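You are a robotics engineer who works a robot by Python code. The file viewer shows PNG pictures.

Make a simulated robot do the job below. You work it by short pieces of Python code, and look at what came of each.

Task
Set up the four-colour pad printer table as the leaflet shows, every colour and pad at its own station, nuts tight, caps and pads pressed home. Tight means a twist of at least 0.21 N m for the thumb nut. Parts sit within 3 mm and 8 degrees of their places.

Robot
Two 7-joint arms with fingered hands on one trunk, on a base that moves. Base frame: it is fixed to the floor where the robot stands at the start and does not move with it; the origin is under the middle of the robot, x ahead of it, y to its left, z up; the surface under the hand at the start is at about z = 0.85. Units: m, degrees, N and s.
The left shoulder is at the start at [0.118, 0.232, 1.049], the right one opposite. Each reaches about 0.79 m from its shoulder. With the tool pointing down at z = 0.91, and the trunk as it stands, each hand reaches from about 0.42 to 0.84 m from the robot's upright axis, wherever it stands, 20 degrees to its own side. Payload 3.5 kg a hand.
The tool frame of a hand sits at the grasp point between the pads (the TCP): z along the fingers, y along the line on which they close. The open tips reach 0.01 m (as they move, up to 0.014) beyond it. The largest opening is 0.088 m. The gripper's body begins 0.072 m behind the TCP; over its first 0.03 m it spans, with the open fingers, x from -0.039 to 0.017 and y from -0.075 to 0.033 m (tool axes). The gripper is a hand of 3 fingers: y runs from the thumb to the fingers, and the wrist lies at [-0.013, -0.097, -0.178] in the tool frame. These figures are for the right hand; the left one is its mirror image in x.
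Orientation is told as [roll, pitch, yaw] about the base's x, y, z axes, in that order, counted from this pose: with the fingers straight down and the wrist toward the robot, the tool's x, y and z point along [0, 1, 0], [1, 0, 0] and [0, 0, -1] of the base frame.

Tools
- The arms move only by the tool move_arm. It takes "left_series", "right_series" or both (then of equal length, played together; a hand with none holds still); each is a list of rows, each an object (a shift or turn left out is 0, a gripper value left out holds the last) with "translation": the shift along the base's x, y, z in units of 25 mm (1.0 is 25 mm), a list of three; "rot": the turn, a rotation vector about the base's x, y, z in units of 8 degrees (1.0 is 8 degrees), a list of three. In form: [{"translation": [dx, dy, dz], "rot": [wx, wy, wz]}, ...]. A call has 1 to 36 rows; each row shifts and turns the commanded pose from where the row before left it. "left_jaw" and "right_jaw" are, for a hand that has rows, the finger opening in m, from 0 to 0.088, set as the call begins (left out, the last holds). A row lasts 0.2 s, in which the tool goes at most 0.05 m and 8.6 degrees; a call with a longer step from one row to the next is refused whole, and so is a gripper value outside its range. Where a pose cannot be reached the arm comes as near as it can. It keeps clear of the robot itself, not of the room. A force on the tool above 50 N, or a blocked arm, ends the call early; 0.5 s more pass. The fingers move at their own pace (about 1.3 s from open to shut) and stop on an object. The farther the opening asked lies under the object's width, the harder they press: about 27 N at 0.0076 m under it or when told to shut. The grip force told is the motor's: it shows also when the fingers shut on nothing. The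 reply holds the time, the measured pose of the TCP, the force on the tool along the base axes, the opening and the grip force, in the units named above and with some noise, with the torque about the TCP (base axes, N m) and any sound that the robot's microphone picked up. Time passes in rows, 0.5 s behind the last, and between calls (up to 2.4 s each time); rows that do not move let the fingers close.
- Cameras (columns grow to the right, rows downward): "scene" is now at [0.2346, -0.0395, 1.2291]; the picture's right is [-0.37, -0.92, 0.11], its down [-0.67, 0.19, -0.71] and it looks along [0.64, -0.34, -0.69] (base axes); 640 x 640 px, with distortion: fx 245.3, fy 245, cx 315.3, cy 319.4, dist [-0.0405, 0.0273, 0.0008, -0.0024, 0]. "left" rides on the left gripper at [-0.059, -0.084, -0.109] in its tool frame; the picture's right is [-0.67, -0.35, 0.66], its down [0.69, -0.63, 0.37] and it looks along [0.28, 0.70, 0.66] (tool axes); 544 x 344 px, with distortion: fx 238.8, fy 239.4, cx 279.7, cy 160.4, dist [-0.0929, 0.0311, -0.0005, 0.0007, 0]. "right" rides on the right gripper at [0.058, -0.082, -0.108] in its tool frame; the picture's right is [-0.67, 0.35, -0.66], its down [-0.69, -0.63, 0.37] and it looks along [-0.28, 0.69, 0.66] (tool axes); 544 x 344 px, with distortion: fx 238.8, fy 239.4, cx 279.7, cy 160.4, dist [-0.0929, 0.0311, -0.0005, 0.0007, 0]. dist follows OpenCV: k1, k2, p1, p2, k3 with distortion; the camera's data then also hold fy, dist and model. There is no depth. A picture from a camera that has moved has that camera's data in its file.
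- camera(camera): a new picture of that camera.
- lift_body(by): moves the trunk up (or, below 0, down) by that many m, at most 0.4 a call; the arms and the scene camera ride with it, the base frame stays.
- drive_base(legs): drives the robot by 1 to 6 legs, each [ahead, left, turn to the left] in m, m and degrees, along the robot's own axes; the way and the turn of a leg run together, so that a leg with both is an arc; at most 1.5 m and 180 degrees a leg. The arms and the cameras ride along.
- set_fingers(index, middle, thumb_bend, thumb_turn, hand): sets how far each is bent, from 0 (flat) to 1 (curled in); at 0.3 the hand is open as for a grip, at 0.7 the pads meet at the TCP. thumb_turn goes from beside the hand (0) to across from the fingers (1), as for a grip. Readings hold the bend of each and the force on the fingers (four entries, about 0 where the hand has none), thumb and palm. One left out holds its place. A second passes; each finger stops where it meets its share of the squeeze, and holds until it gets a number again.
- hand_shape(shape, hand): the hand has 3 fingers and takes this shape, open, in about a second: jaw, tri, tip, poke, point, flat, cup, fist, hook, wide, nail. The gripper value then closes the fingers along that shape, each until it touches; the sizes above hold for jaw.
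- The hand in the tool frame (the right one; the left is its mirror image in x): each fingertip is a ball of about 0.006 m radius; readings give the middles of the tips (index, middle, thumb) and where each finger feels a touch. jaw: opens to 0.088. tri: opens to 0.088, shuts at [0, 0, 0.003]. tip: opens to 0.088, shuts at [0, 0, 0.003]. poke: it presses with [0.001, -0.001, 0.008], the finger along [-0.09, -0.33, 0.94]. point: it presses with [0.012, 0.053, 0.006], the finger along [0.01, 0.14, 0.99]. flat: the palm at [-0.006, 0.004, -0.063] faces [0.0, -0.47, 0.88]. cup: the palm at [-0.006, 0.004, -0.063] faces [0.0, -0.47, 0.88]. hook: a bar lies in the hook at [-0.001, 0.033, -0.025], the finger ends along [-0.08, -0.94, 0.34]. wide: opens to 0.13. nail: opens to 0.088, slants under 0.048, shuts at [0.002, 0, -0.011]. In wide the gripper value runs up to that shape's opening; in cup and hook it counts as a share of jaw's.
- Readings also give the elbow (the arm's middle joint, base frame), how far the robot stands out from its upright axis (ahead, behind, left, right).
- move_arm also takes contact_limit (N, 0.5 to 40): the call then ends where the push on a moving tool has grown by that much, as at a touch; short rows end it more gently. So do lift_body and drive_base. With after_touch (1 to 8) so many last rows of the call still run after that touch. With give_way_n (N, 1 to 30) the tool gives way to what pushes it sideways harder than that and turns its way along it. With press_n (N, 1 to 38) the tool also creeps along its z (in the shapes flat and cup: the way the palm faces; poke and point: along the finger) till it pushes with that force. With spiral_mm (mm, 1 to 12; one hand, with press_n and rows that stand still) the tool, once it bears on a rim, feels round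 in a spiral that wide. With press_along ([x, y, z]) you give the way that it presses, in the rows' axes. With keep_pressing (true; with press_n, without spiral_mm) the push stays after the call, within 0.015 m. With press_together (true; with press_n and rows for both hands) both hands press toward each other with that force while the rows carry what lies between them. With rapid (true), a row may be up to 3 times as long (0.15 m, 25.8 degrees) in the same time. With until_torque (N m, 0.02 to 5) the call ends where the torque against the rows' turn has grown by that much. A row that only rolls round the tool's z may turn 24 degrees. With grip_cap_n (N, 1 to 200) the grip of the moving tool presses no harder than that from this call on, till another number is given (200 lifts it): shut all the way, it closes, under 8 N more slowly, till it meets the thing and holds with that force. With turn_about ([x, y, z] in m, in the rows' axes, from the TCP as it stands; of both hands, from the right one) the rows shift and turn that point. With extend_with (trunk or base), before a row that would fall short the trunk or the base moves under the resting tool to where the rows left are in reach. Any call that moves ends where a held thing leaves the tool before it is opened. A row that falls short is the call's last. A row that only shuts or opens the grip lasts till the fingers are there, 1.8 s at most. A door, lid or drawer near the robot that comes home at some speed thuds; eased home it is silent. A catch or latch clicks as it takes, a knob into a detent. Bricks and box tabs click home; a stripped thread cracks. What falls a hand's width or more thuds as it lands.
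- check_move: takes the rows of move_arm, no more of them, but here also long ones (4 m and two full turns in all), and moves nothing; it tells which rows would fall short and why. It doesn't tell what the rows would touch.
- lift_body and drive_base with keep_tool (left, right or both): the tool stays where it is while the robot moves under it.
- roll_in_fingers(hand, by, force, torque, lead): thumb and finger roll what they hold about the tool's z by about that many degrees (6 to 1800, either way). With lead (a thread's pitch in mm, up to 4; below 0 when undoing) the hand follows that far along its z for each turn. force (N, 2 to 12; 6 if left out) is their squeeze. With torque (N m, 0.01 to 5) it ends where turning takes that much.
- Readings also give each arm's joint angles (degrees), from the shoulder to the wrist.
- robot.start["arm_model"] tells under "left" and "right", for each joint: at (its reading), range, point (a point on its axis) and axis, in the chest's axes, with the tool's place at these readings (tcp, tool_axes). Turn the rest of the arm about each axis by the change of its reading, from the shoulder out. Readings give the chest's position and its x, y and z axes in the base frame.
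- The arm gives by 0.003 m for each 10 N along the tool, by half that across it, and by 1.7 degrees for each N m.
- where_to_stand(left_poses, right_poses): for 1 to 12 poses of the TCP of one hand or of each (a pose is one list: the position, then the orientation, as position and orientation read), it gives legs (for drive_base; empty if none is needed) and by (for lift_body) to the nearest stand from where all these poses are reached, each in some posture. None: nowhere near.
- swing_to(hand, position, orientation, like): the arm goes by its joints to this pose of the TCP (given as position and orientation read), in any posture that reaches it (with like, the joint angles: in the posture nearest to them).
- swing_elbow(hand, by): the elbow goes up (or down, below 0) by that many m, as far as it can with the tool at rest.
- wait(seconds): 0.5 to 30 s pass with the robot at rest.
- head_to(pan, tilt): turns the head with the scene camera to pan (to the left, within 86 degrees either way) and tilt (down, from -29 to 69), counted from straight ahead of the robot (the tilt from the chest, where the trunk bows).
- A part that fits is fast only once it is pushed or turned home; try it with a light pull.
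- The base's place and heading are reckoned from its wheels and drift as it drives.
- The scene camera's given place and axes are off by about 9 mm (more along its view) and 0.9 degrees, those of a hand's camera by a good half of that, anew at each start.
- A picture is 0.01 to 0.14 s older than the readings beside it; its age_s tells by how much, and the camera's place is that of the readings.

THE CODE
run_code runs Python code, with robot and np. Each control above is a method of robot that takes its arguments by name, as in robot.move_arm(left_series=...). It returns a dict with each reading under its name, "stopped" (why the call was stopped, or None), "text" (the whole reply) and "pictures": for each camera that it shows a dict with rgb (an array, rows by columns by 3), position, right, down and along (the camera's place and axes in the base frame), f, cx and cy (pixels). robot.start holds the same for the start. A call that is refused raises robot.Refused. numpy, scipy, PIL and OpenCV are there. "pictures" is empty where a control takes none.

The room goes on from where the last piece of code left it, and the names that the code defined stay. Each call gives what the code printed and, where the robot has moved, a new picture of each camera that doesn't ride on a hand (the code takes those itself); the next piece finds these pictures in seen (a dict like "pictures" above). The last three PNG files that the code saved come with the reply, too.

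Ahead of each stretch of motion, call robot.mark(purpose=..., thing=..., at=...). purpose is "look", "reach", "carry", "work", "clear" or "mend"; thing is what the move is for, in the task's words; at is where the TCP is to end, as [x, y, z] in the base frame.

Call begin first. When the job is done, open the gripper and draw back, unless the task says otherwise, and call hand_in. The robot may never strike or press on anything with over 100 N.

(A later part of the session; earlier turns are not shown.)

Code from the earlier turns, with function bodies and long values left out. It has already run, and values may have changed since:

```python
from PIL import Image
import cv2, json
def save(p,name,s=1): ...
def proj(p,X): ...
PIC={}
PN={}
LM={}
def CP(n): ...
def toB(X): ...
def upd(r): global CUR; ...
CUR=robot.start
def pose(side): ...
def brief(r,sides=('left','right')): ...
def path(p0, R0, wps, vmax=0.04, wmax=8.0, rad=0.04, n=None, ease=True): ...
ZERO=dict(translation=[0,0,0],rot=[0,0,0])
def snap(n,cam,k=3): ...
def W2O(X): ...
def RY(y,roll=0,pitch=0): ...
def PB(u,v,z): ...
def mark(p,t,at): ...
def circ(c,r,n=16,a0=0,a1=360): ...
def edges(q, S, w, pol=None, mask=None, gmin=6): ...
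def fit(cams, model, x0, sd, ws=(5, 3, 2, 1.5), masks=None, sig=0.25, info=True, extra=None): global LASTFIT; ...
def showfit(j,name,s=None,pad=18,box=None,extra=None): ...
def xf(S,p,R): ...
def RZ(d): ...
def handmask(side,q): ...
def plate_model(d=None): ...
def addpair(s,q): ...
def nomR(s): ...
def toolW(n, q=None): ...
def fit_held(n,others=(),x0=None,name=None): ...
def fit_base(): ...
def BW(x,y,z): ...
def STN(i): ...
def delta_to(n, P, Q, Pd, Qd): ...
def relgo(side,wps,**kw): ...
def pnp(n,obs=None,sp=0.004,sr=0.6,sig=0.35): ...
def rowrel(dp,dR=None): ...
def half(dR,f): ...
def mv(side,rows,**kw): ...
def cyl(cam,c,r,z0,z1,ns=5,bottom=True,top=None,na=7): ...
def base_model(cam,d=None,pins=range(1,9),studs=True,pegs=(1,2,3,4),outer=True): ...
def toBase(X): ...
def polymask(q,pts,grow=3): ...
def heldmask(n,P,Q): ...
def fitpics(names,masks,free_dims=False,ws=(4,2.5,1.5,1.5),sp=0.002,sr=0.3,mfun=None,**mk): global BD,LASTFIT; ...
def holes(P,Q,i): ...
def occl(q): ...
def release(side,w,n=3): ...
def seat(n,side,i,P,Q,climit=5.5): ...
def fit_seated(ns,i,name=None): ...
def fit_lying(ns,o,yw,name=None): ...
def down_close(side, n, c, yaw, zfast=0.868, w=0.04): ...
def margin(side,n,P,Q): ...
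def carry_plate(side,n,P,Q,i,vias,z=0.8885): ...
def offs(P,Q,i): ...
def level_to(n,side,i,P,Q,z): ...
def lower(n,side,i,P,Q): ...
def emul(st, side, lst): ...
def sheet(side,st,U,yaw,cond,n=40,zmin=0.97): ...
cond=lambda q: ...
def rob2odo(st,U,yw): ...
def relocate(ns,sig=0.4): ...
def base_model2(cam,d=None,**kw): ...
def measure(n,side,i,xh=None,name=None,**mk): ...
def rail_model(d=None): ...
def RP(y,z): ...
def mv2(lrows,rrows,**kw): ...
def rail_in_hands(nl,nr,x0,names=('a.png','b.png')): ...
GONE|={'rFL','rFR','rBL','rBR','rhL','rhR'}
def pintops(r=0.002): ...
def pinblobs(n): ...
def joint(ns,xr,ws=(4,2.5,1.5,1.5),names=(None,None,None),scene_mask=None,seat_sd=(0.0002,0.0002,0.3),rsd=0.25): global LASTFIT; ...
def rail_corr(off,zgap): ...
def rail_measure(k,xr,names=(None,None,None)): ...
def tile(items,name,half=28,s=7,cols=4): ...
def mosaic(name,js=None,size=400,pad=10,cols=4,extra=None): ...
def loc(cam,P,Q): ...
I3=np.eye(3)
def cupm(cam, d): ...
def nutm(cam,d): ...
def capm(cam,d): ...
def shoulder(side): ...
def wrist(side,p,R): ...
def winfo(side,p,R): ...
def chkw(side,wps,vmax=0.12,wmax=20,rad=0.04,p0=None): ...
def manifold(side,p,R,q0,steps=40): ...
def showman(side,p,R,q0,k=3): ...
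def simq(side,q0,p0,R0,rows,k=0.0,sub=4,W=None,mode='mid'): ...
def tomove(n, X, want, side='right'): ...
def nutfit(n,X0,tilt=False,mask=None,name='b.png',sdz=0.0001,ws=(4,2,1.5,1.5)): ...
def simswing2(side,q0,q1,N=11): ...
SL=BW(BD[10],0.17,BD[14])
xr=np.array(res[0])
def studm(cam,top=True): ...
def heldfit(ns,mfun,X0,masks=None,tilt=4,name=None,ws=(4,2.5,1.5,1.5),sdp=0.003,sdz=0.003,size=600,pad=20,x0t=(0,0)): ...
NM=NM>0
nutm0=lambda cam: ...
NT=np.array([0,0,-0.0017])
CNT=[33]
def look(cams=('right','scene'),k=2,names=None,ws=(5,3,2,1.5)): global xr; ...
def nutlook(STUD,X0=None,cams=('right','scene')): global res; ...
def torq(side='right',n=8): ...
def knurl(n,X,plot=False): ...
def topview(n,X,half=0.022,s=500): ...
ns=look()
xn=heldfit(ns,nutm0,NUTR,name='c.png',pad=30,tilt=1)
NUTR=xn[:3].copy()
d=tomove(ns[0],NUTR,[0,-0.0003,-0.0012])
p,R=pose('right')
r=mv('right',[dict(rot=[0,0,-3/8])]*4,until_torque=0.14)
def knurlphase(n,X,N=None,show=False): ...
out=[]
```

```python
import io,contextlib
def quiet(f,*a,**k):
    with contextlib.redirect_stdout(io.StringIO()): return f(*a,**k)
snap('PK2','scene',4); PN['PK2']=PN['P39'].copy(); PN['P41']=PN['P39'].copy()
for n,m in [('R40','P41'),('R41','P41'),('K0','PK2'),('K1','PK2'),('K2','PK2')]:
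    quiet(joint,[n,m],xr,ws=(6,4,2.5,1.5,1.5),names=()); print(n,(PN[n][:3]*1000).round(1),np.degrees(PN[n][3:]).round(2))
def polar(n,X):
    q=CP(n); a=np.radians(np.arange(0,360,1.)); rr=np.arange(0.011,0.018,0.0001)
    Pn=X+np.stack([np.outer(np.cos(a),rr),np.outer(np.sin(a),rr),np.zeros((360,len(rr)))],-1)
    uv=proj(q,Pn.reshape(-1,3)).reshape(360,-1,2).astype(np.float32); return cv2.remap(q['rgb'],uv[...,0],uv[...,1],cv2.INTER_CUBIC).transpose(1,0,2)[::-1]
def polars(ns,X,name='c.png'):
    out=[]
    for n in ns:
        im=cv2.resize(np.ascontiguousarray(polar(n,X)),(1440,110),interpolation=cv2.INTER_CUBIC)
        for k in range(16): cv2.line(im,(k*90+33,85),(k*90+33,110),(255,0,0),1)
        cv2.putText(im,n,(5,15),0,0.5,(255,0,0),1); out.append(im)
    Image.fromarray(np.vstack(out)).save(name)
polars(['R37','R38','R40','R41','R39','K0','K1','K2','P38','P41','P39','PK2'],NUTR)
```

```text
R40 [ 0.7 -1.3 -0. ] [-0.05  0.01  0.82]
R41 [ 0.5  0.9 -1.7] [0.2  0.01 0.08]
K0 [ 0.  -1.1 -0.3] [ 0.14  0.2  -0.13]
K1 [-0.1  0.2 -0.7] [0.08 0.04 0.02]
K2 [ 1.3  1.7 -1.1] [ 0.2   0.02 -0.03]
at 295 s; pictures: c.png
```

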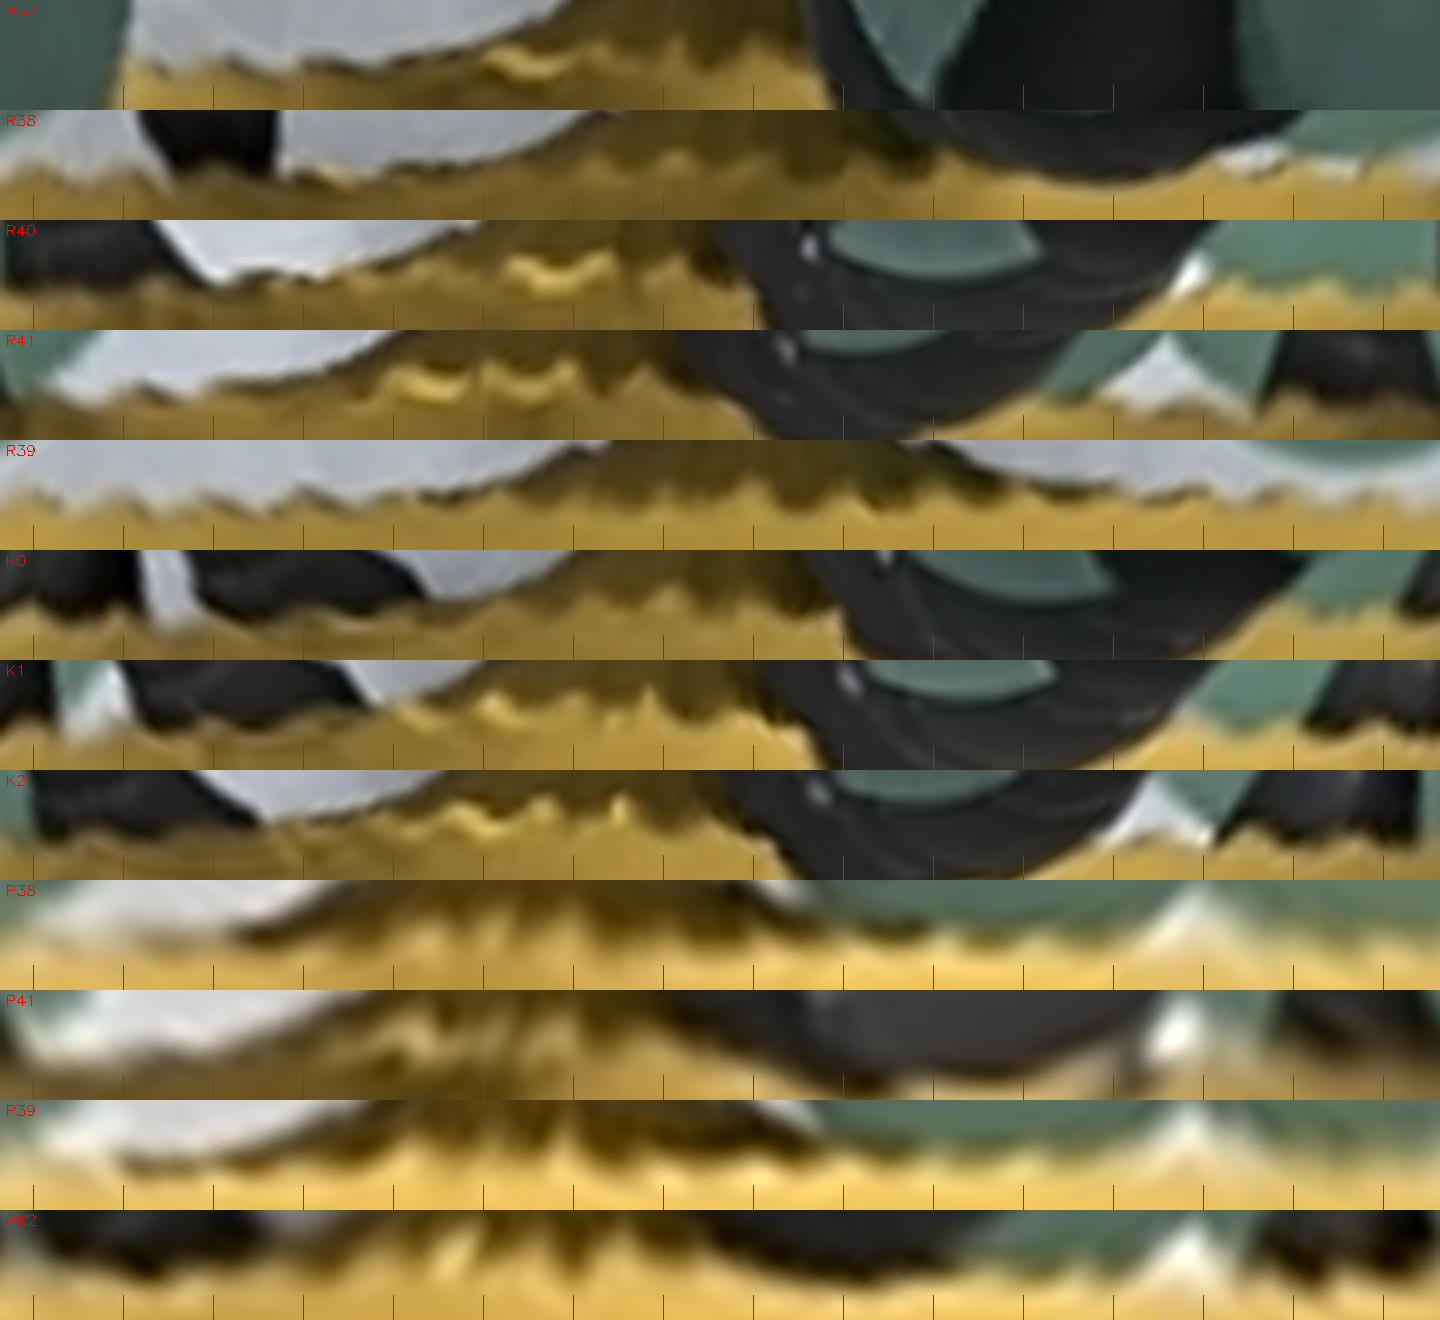

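```python
for i in range(3):
    r=upd(robot.wait(seconds=0.5)); print(r['time_s'],r['right_position'],r['right_orientation'],r['right_contact_force'],r.get('right_mean force'),r['right_wrist_torque'],r['right_finger forces'],r['right_fingertips'])
snap('K3','right',3); quiet(joint,['K3','PK2'],xr,ws=(6,4,2.5,1.5,1.5),names=()); polars(['K0','K1','K2','K3'],NUTR)
```

```text
295.3 [0.5626, 0.0504, 0.9047] [0.2, -0.1, 6.5] [1.2, -9.9, -1.3] [0.37, -8.83, -0.11] [-0.03, -0.01, 0.21] [15.9, 8.7, 0.0, 0.0, 27.1, 0.0] [[0.0062, 0.0172, 0.0037], [-0.0092, 0.0107, 0.0016], [-0.0006, -0.0164, 0.0011]]
295.8 [0.5618, 0.0509, 0.9049] [0.1, 0.1, 6.2] [1.7, -12.4, 0.7] [1.23, -11.5, -0.33] [-0.03, -0.04, 0.14] [15.5, 9.5, 0.1, 0.2, 26.3, 0.1] [[0.007, 0.017, 0.0031], [-0.0076, 0.0115, 0.002], [-0.0006, -0.0164, 0.0011]]
296.3 [0.5618, 0.0508, 0.9049] [0.0, 0.0, 6.2] [1.2, -11.4, -0.3] [1.11, -12.62, 0.19] [-0.03, -0.03, 0.12] [15.7, 9.1, 0.1, 0.1, 25.9, 0.0] [[0.007, 0.017, 0.0031], [-0.0076, 0.0115, 0.002], [-0.0006, -0.0164, 0.0011]]
at 296 s; pictures: scene, c.png
```

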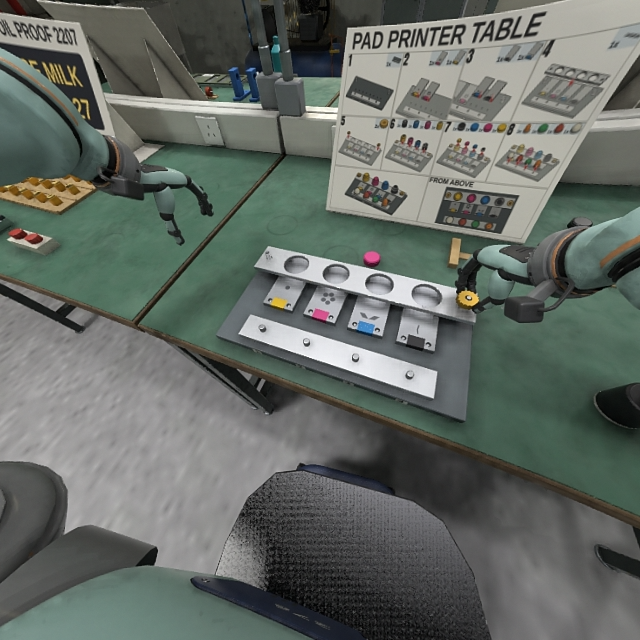

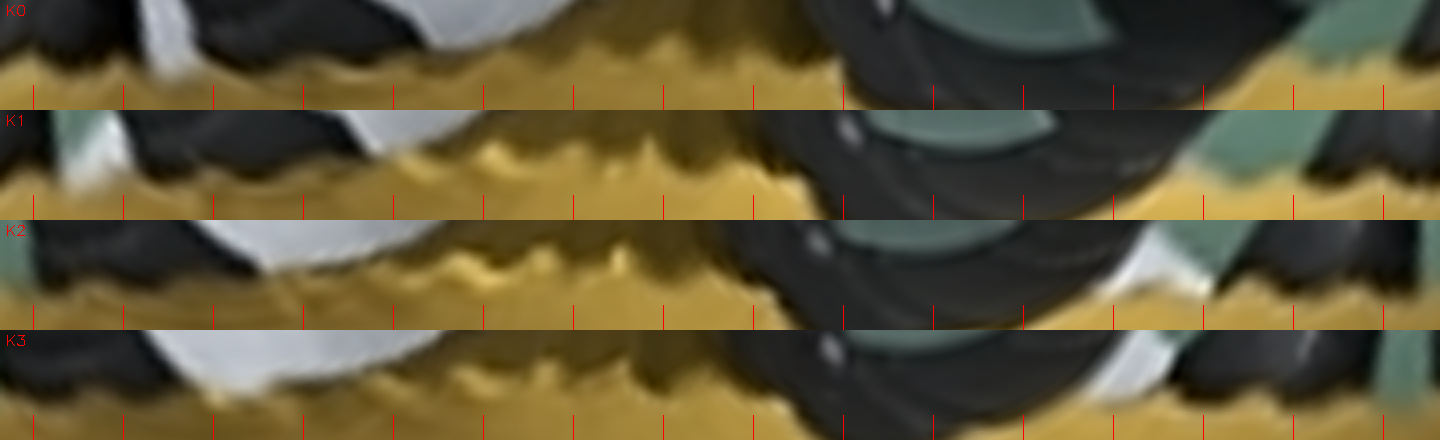

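```python
mark('work','thumb nut',W2O(NUTR))
r=mv('right',[ZERO]*2+[dict(rot=[0,0,1.0])]*4+[ZERO],right_jaw=0.038)
ns=look(); quiet(joint,ns,xr,ws=(5,3,2,1.5),names=()); p,R=toolW(ns[0]); print('nut in tool',(NUTR-p)@R); NS0=ns
polars(['K3',ns[0]],NUTR)
```

```text
t 299.1 stopped: None
R pos [0.5622, 0.0557, 0.9054] B [0.4974 0.2678 0.9054] ori [0.4, 0.0, 38.0] F [-0.1, -1.1, 0.2] T [-0.01, -0.01, -0.01] w 0.0385 grip 0.0
   q [110.5, 80.4, -86.2, 126.2, 103.9, -51.6, 34.2] elbow [0.2968, -0.2236, 1.1283] ff [0.0, 0.1, 0.1, 0.0, 0.0, 0.0]
  >> right joints allow a turn about the tool's z of: [140.0, -80.0]
nut in tool [-0.0001  0.0003 -0.002 ]
at 299 s; pictures: scene, c.png
```

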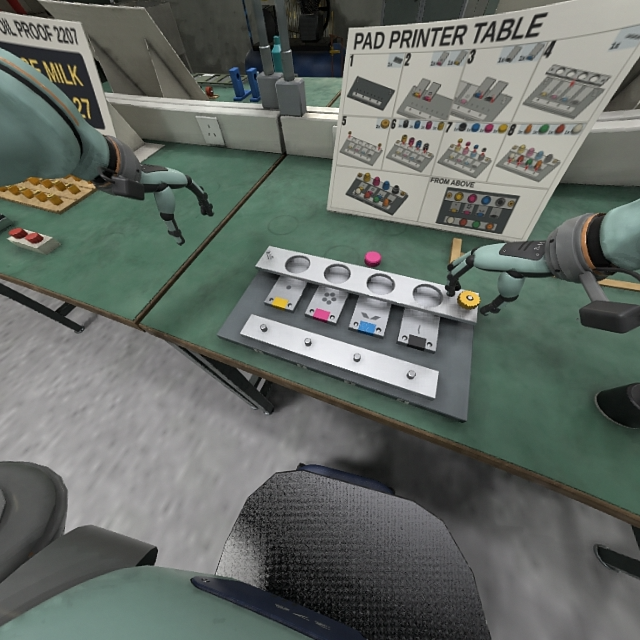

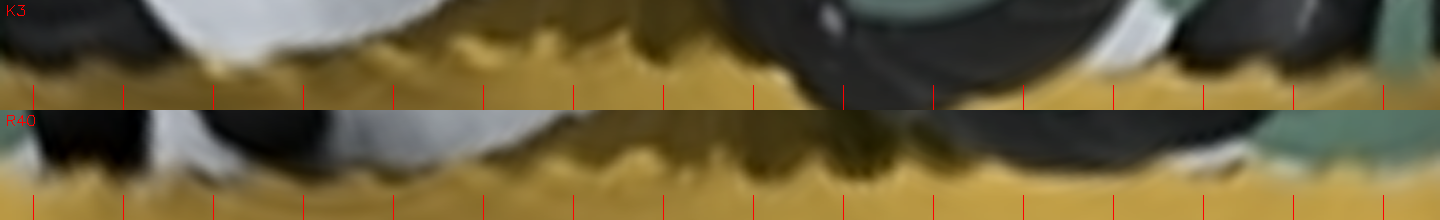

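```python
r=mv('right',[ZERO]*8,right_jaw=0.0); print(r['right_fingertips'],r['right_touch'])
r=mv('right',[dict(rot=[0,0,-1.0])]*4,until_torque=0.3); print(r['right_fingertips'],r['right_touch'])
snap('K4','right',3); quiet(joint,['K4',ns[1]],xr,ws=(6,4,2.5,1.5,1.5),names=()); polars(['K3',ns[0],'K4'],NUTR)
```

```text
t 301.9 stopped: None
R pos [0.5622, 0.0559, 0.9053] B [0.4974 0.268  0.9053] ori [0.3, 0.0, 37.9] F [0.2, 1.5, 0.0] T [0.06, -0.07, -0.1] w 0.0177 grip 26.9
   q [110.5, 80.4, -86.3, 126.3, 103.6, -51.6, 34.7] elbow [0.2968, -0.2236, 1.1283] ff [15.9, 12.9, 0.1, 0.1, 26.6, 0.0]
  >> right joints allow a turn about the tool's z of: [140.0, -80.0]
[[0.0084, 0.016, 0.0035], [-0.0075, 0.0162, 0.0034], [0.0009, -0.0183, 0.0018]] [[0.0086, 0.0138, 0.0035], [-0.0059, 0.013, 0.003], [-0.0002, -0.0148, 0.0017]]
t 303.2 stopped: None
R pos [0.5617, 0.0554, 0.9055] B [0.4971 0.2674 0.9055] ori [0.2, 0.0, 6.4] F [-2.8, 2.5, -0.2] T [0.04, 0.0, 0.21] w 0.0164 grip 27.1
   q [120.0, 76.5, -92.9, 133.9, 87.0, -69.0, 91.1] elbow [0.3148, -0.2056, 1.1496] ff [17.5, 10.7, 0.0, 0.0, 27.4, 0.1]
  >> right joints allow a turn about the tool's z of: [110.0, -110.0]
[[0.0113, 0.0126, 0.0026], [-0.0075, 0.0162, 0.0034], [-0.0068, -0.0168, 0.001]] [[0.0088, 0.0114, 0.0022], [-0.0059, 0.0132, 0.0031], [-0.0053, -0.015, 0.0005]]
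at 303 s; pictures: scene, c.png
```

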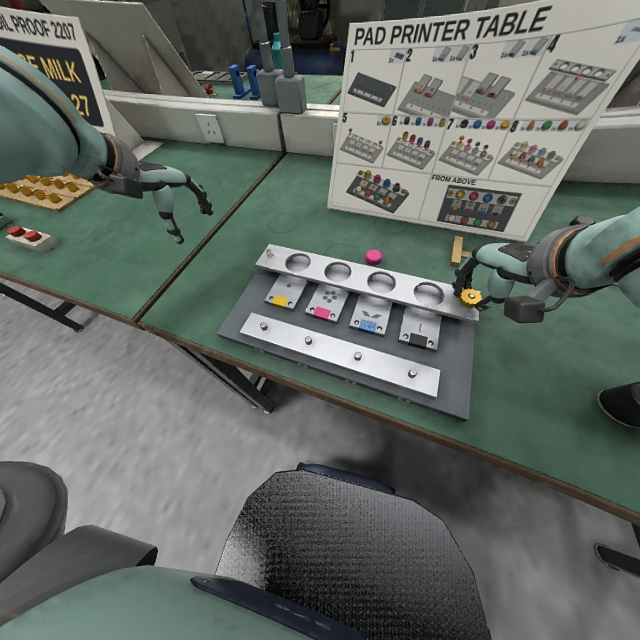

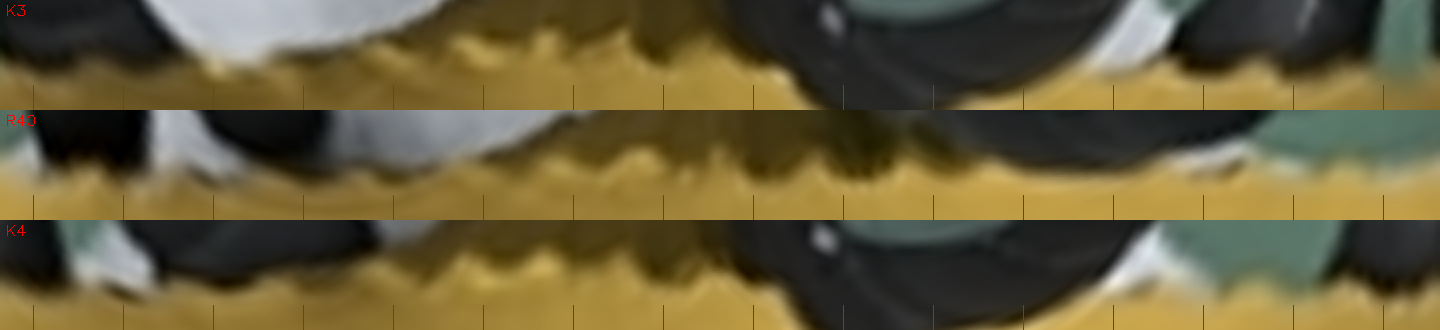

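```python
def plansim(side,W,vmax=0.04,rad=0.04,wmax=8,step=3,pre=0):
    p,R=pose(side); rows=path(p,R,W,vmax=vmax,rad=rad,wmax=wmax)
    print(len(rows),robot.check_move(**{side+'_series':rows[:36]})['text'].split('\n')[0])
    o=simq(side,CUR[side+'_joint angles'],p,R,rows)
    for q,e,t in o[::step]+o[-1:]: print('  ',q.round(0),'elb',toB(e).round(3),'tcp',toB(t).round(3))
    return rows
p,R=pose('right'); n2=W2O(LM['nut2']+[0,0,0.068])
W=[(p+[0,0,0.06],None),(PB(0.62,0.10,0.975),RY(10)),(n2,RY(-5))]
rows=plansim('right',W)
rows2=plansim('right',W+[(n2-[0,0,0.07],None),(n2+[0,0,0.04],None),(PB(0.58,0.27,0.99),RY(25)),(W2O(SL+[0,0,0.07]),RY(50)),(W2O(SL+[0,0,0.0]),RY(50))],vmax=0.05,wmax=8.5,step=2)
```

```text
14 every row is in reach
   [122.  77. -92. 133.  91. -70.  90.] elb [ 0.369 -0.069  1.156] tcp [0.497 0.267 0.921]
   [125.  87. -92. 125. 103. -72.  77.] elb [ 0.332 -0.102  1.161] tcp [0.542 0.205 0.969]
   [122.  92. -93. 111. 105. -71.  65.] elb [ 0.312 -0.124  1.148] tcp [0.611 0.108 0.974]
   [116.  93. -95.  93. 106. -65.  51.] elb [ 0.315 -0.127  1.135] tcp [0.673 0.008 0.956]
   [109.  86. -95.  67. 114. -61.  35.] elb [ 0.345 -0.111  1.117] tcp [ 0.729 -0.086  0.936]
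   [107.  84. -94.  62. 115. -60.  32.] elb [ 0.352 -0.106  1.113] tcp [ 0.737 -0.099  0.933]
31 every row is in reach
   [123.  77. -92. 133.  92. -70.  89.] elb [ 0.368 -0.069  1.158] tcp [0.497 0.267 0.925]
   [126.  85. -91. 127. 102. -73.  79.] elb [ 0.338 -0.095  1.164] tcp [0.53  0.222 0.968]
   [123.  91. -93. 117. 104. -72.  69.] elb [ 0.316 -0.119  1.152] tcp [0.586 0.143 0.972]
   [119.  93. -94. 103. 105. -69.  60.] elb [ 0.31  -0.127  1.143] tcp [0.64  0.063 0.969]
   [114.  91. -95.  86. 108. -64.  47.] elb [ 0.32  -0.125  1.131] tcp [ 0.689 -0.018  0.951]
   [107.  85. -95.  64. 114. -58.  33.] elb [ 0.35  -0.108  1.111] tcp [ 0.735 -0.095  0.922]
   [107.  84. -95.  62. 115. -60.  32.] elb [ 0.352 -0.106  1.113] tcp [ 0.737 -0.099  0.932]
   [115.  88. -94.  76. 113. -67.  42.] elb [ 0.334 -0.113  1.135] tcp [ 0.71  -0.035  0.976]
   [119.  89. -94.  93. 109. -69.  53.] elb [ 0.329 -0.113  1.145] tcp [0.673 0.054 0.98 ]
   [123.  85. -93. 104. 107. -71.  63.] elb [ 0.342 -0.097  1.156] tcp [0.635 0.143 0.984]
   [127.  77. -92. 110. 106. -72.  71.] elb [ 0.367 -0.063  1.17 ] tcp [0.598 0.233 0.989]
   [129.  64. -91. 109. 105. -72.  77.] elb [ 0.398 -0.004  1.182] tcp [0.57  0.325 0.988]
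   [130.  49. -89. 102. 105. -71.  78.] elb [0.42  0.072 1.186] tcp [0.547 0.419 0.984]
   [131.  33. -87.  89. 106. -70.  74.] elb [0.424 0.154 1.178] tcp [0.525 0.513 0.98 ]
   [130.  17. -85.  71. 107. -68.  66.] elb [0.411 0.237 1.151] tcp [0.504 0.603 0.964]
   [126.  14. -88.  73.  99. -63.  69.] elb [0.418 0.242 1.124] tcp [0.503 0.607 0.906]
   [126.  14. -88.  73.  99. -63.  69.] elb [0.418 0.242 1.124] tcp [0.503 0.607 0.906]
at 303 s; pictures: scene
```

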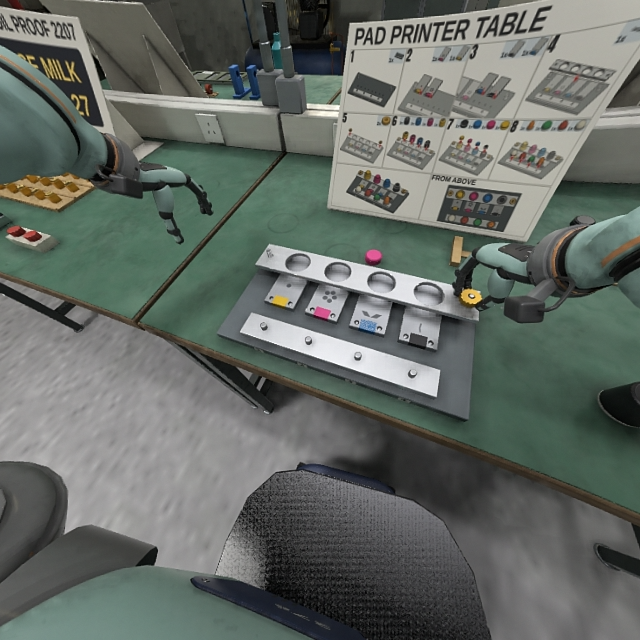

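```python
mark('clear','thumb nut',p+[0,0,0.05])
r=mv('right',[ZERO],right_jaw=0.045)
mark('reach','thumb nut',n2)
r=mv('right',rows)
r=upd(robot.hand_shape(shape='tip',hand='right')); brief(r,['right'])
GONE.add('nut1') if isinstance(GONE,set) else GONE.append('nut1')
CNT[0]=50
ns=look(('right','scene'),3); save(PIC[ns[0]]['p'],'a.png',2.5)
x=nutfit(ns[0],np.r_[LM['nut2'][:2],0.865],ws=(6,3,2,1.5))
```

```text
t 305.1 stopped: None
R pos [0.5599, 0.0569, 0.9064] B [0.4949 0.268  0.9064] ori [0.2, 0.0, 6.5] F [0.2, -1.1, 0.0] T [0.05, -0.03, -0.04] w 0.0456 grip 0.1
   q [120.0, 76.4, -92.9, 133.9, 87.0, -69.0, 91.1] elbow [0.3105, -0.2051, 1.1504] ff [0.0, 0.0, 0.1, 0.0, 0.0, 0.0]
  >> right joints allow a turn about the tool's z of: [110.0, -110.0]
t 308.9 stopped: None
R pos [0.6425, -0.3751, 0.9316] B [ 0.7374 -0.0989  0.9316] ori [-0.4, 0.3, -28.8] F [0.6, 0.2, -0.4] T [-0.02, 0.04, 0.0] w 0.0451 grip 0.1
   q [107.5, 84.3, -93.1, 62.0, 114.5, -61.7, 32.9] elbow [0.2816, -0.2357, 1.1114] ff [0.0, 0.0, 0.0, 0.1, 0.1, 0.1]
  >> right joints allow a turn about the tool's z of: [80.0, -40.0]
t 309.8 stopped: None
R pos [0.6425, -0.3751, 0.9316] B [ 0.7374 -0.0989  0.9316] ori [-0.4, 0.3, -28.8] F [0.9, -0.2, 0.2] T [0.04, -0.01, 0.02] w 0.0768 grip 0.1
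   q [107.5, 84.2, -93.1, 62.0, 114.5, -61.7, 32.8] elbow [0.2816, -0.2357, 1.1114] ff [0.1, 0.1, 0.0, 0.0, 0.0, 0.0]
  fit n=60/60 med 0.39 px, inl 0.82 sd [0.0001 0.0001 0.0001 0.01   0.01  ]
nut [ 0.7384 -0.0877  0.865 ] tilt [0. 0.] tool [ 0.7381 -0.0884  0.9307] nut in tool [0.0011 0.0004 0.0657]
at 312 s; pictures: scene, a.png, b.png
```

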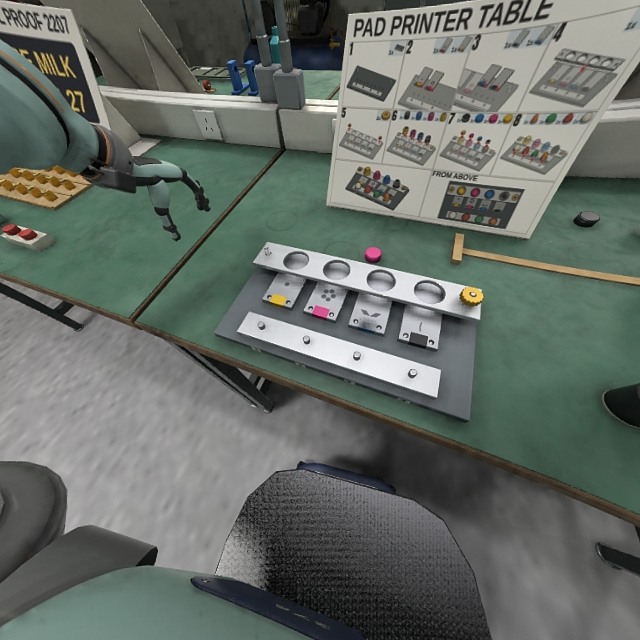

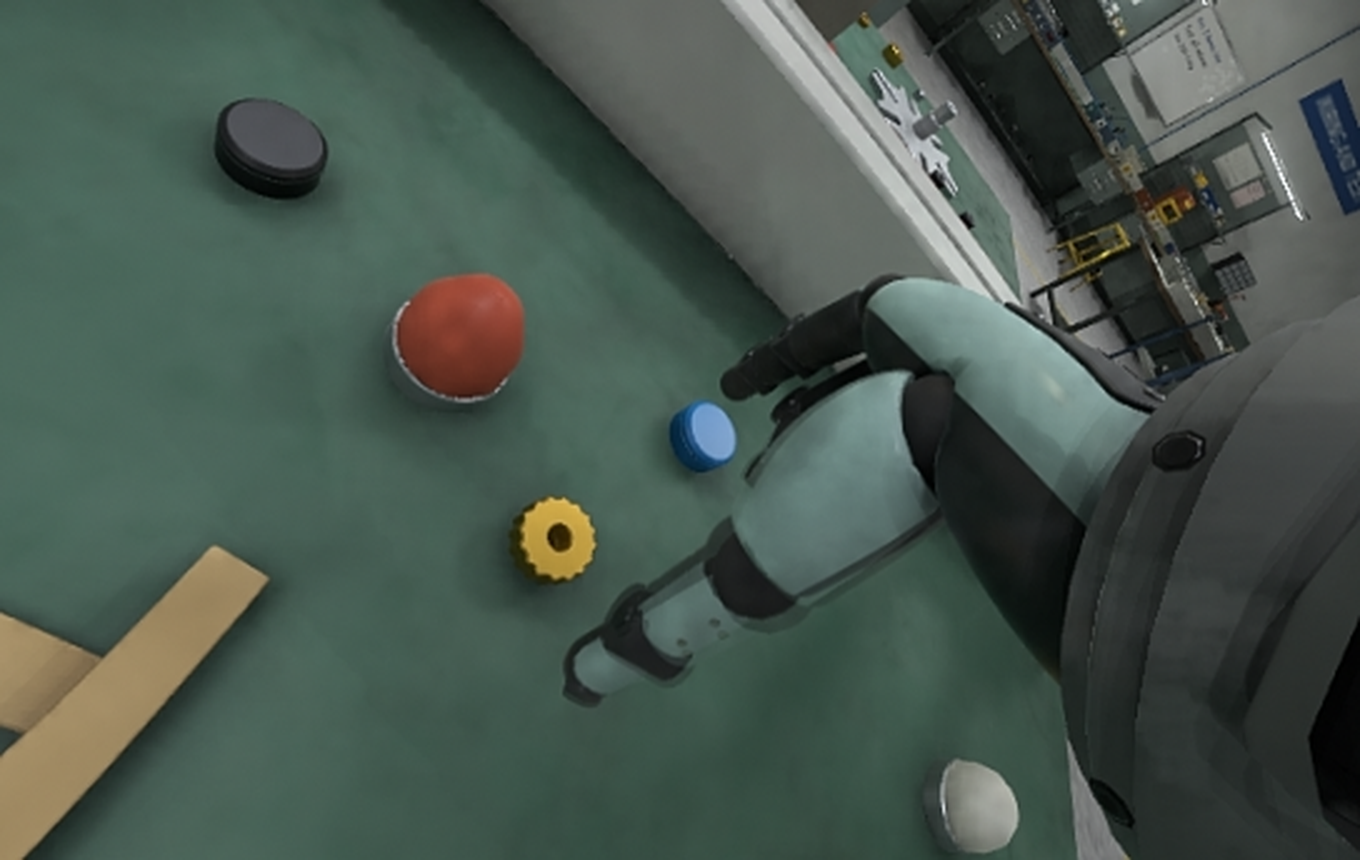

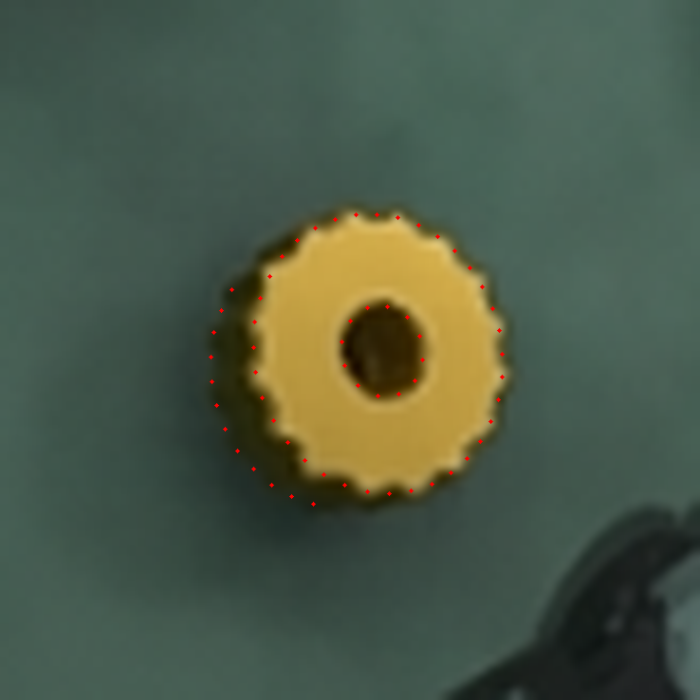

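```python
NUT2=x[:3].copy(); d=tomove(ns[0],NUT2,[-0.0003,-0.0005,-0.0012]); p,R=pose('right'); mark('reach','thumb nut',p+d)
r=mv('right',path(p,R,[(p+d*[1,1,0.5],None),(p+d,None)],vmax=0.02,rad=0.02)+[ZERO],right_jaw=0.046); print(r['right_fingertips'])
ns=look(('right',),3); x=nutfit(ns[0],NUT2)
```

```text
t 314.1 stopped: None
R pos [0.6425, -0.3751, 0.8659] B [ 0.7374 -0.0989  0.8659] ori [-0.4, 0.3, -28.8] F [-0.5, 0.0, -0.1] T [0.0, 0.01, 0.0] w 0.0443 grip 0.0
   q [98.6, 82.2, -93.8, 63.3, 110.1, -50.6, 32.6] elbow [0.2836, -0.2373, 1.0933] ff [0.0, 0.1, 0.0, 0.1, 0.0, 0.1]
  >> right joints allow a turn about the tool's z of: [80.0, -40.0]
[[-0.0004, 0.0291, 0.003], [-0.0075, -0.0032, -0.0406], [0.0006, -0.0293, 0.0021]]
  fit n=54/60 med 0.56 px, inl 0.57 sd [0.0001 0.0002 0.0002 0.01   0.01  ]
nut [ 0.7373 -0.0868  0.8649] tilt [0. 0.] tool [ 0.7379 -0.0873  0.8644] nut in tool [ 0.0004 -0.0006 -0.0005]
at 314 s; pictures: scene, b.png
```

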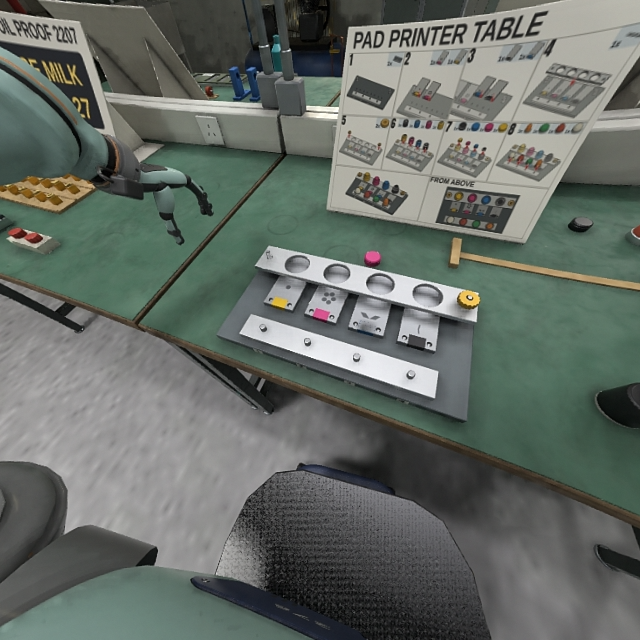

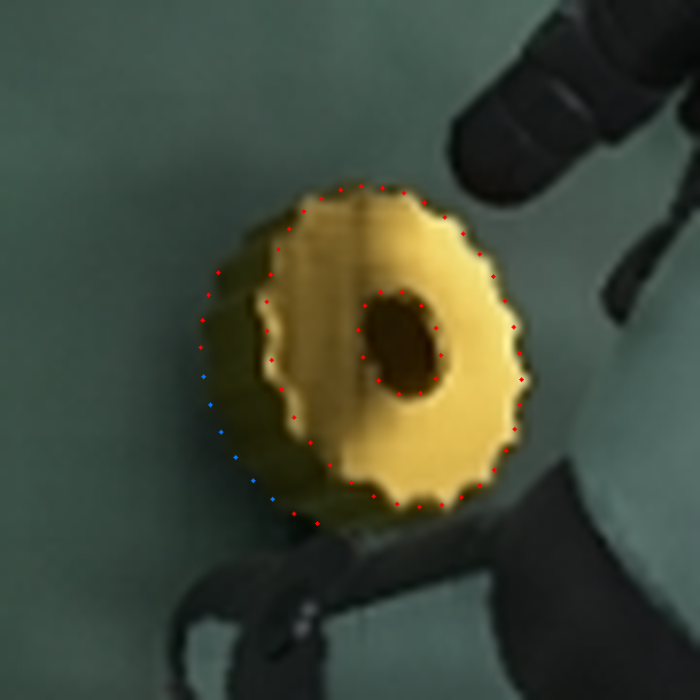

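```python
d=tomove(ns[0],x[:3],[0.0,-0.0006,-0.0015])
r=mv('right',[rowrel(d)]+[ZERO]*4,right_jaw=0.015,grip_cap_n=12); print(r['right_fingertips'],r['right_touch'])
if 0.022<r['right_width']<0.032:
    p,R=pose('right'); tgt=W2O(SL+[0,0,0.04]); mark('carry','thumb nut',tgt)
    W=[(p+[0,0,0.09],None),(PB(0.58,0.27,0.98),RY(25)),(tgt+[0,0,0.025],RY(55)),(tgt,RY(55))]
    rows=plansim('right',W,step=20)
    r=mv('right',rows+[ZERO]*2)
    ns=look(('right','left','scene'),3); res=joint(ns,xr,ws=(6,4,2.5,1.5,1.5),names=('a.png','b.png',None))
    p,R=toolW(ns[0]); xn=heldfit(ns,nutm0,p+R@NT,masks=[NM,None,None],name='c.png',pad=30,size=500)
    print('tool',toB(p),'nut',toB(xn[:3]),xn[3:],'in tool',(xn[:3]-p)@R,'off stud',(xn[:3]-SL)*1000)
```

```text
t 315.5 stopped: None
R pos [0.6431, -0.3747, 0.8647] B [ 0.7378 -0.0983  0.8647] ori [-0.4, 0.3, -28.8] F [-0.3, -0.1, -0.3] T [0.02, 0.0, 0.03] w 0.0254 grip 12.2
   q [98.5, 82.1, -93.8, 63.3, 110.0, -50.5, 32.6] elbow [0.2846, -0.235, 1.0915] ff [10.7, 0.0, 0.0, 0.1, 10.4, 0.0]
  >> right joints allow a turn about the tool's z of: [80.0, -40.0]
[[-0.0002, 0.0186, 0.0033], [-0.0063, -0.0033, -0.0448], [0.0003, -0.019, 0.0025]] [[0.0023, 0.0148, 0.0035], None, [0.0014, -0.0151, 0.0018]]
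23 every row is in reach
   [100.  83. -94.  64. 111. -53.  33.] elb [ 0.356 -0.109  1.095] tcp [ 0.738 -0.098  0.88 ]
   [128.  21. -82.  75. 107. -69.  62.] elb [0.421 0.212 1.151] tcp [0.509 0.581 0.972]
   [126.  15. -83.  70. 104. -66.  60.] elb [0.417 0.236 1.133] tcp [0.503 0.607 0.946]
t 321.6 stopped: None
R pos [0.6997, 0.367, 0.9463] B [0.5045 0.6081 0.9463] ori [0.2, -0.3, 31.5] F [0.2, 0.5, 0.8] T [0.0, 0.01, -0.04] w 0.0256 grip 12.0
   q [125.2, 15.6, -83.5, 70.1, 103.8, -64.6, 58.7] elbow [0.4685, 0.0582, 1.1391] ff [10.3, 0.0, 0.0, 0.1, 10.2, 0.0]
  >> right joints allow a turn about the tool's z of: [20.0, -60.0]
R53 corr [ 1.59  2.01 -1.15] [-0.46 -0.07 -0.29] n 147 med 0.19
L53 corr [0.36 1.01 1.38] [0.13 0.12 0.  ] n 56 med 0.25
P53 corr [-0.42  0.56 -1.66] [-0.04 -0.12 -0.23] n 426 med 0.14
plates [[0.3, 0.64, -0.5], [0.16, -0.14, -1.18], [0.07, 0.05, 1.17], [0.11, -0.39, 0.97]]
rail [0.4924 0.443  0.891 ] [ 0.11 -0.1  -0.21]
hole mouths off stud tops (L,R) mm [[0.95, -0.27, -21.07], [-0.38, -0.27, -21.69]]
  fit n=147/180 med 0.53 px, inl 0.56 sd [0.0001 0.0001 0.0001 0.4285 0.5732]
tool [0.494  0.6165 0.9429] nut [0.4927 0.6161 0.9451] [-1.7706  0.1149] in tool [ 0.0007 -0.0011 -0.0023] off stud [ 1.6999  2.2509 38.7318]
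at 322 s; pictures: scene, a.png, b.png, c.png
```

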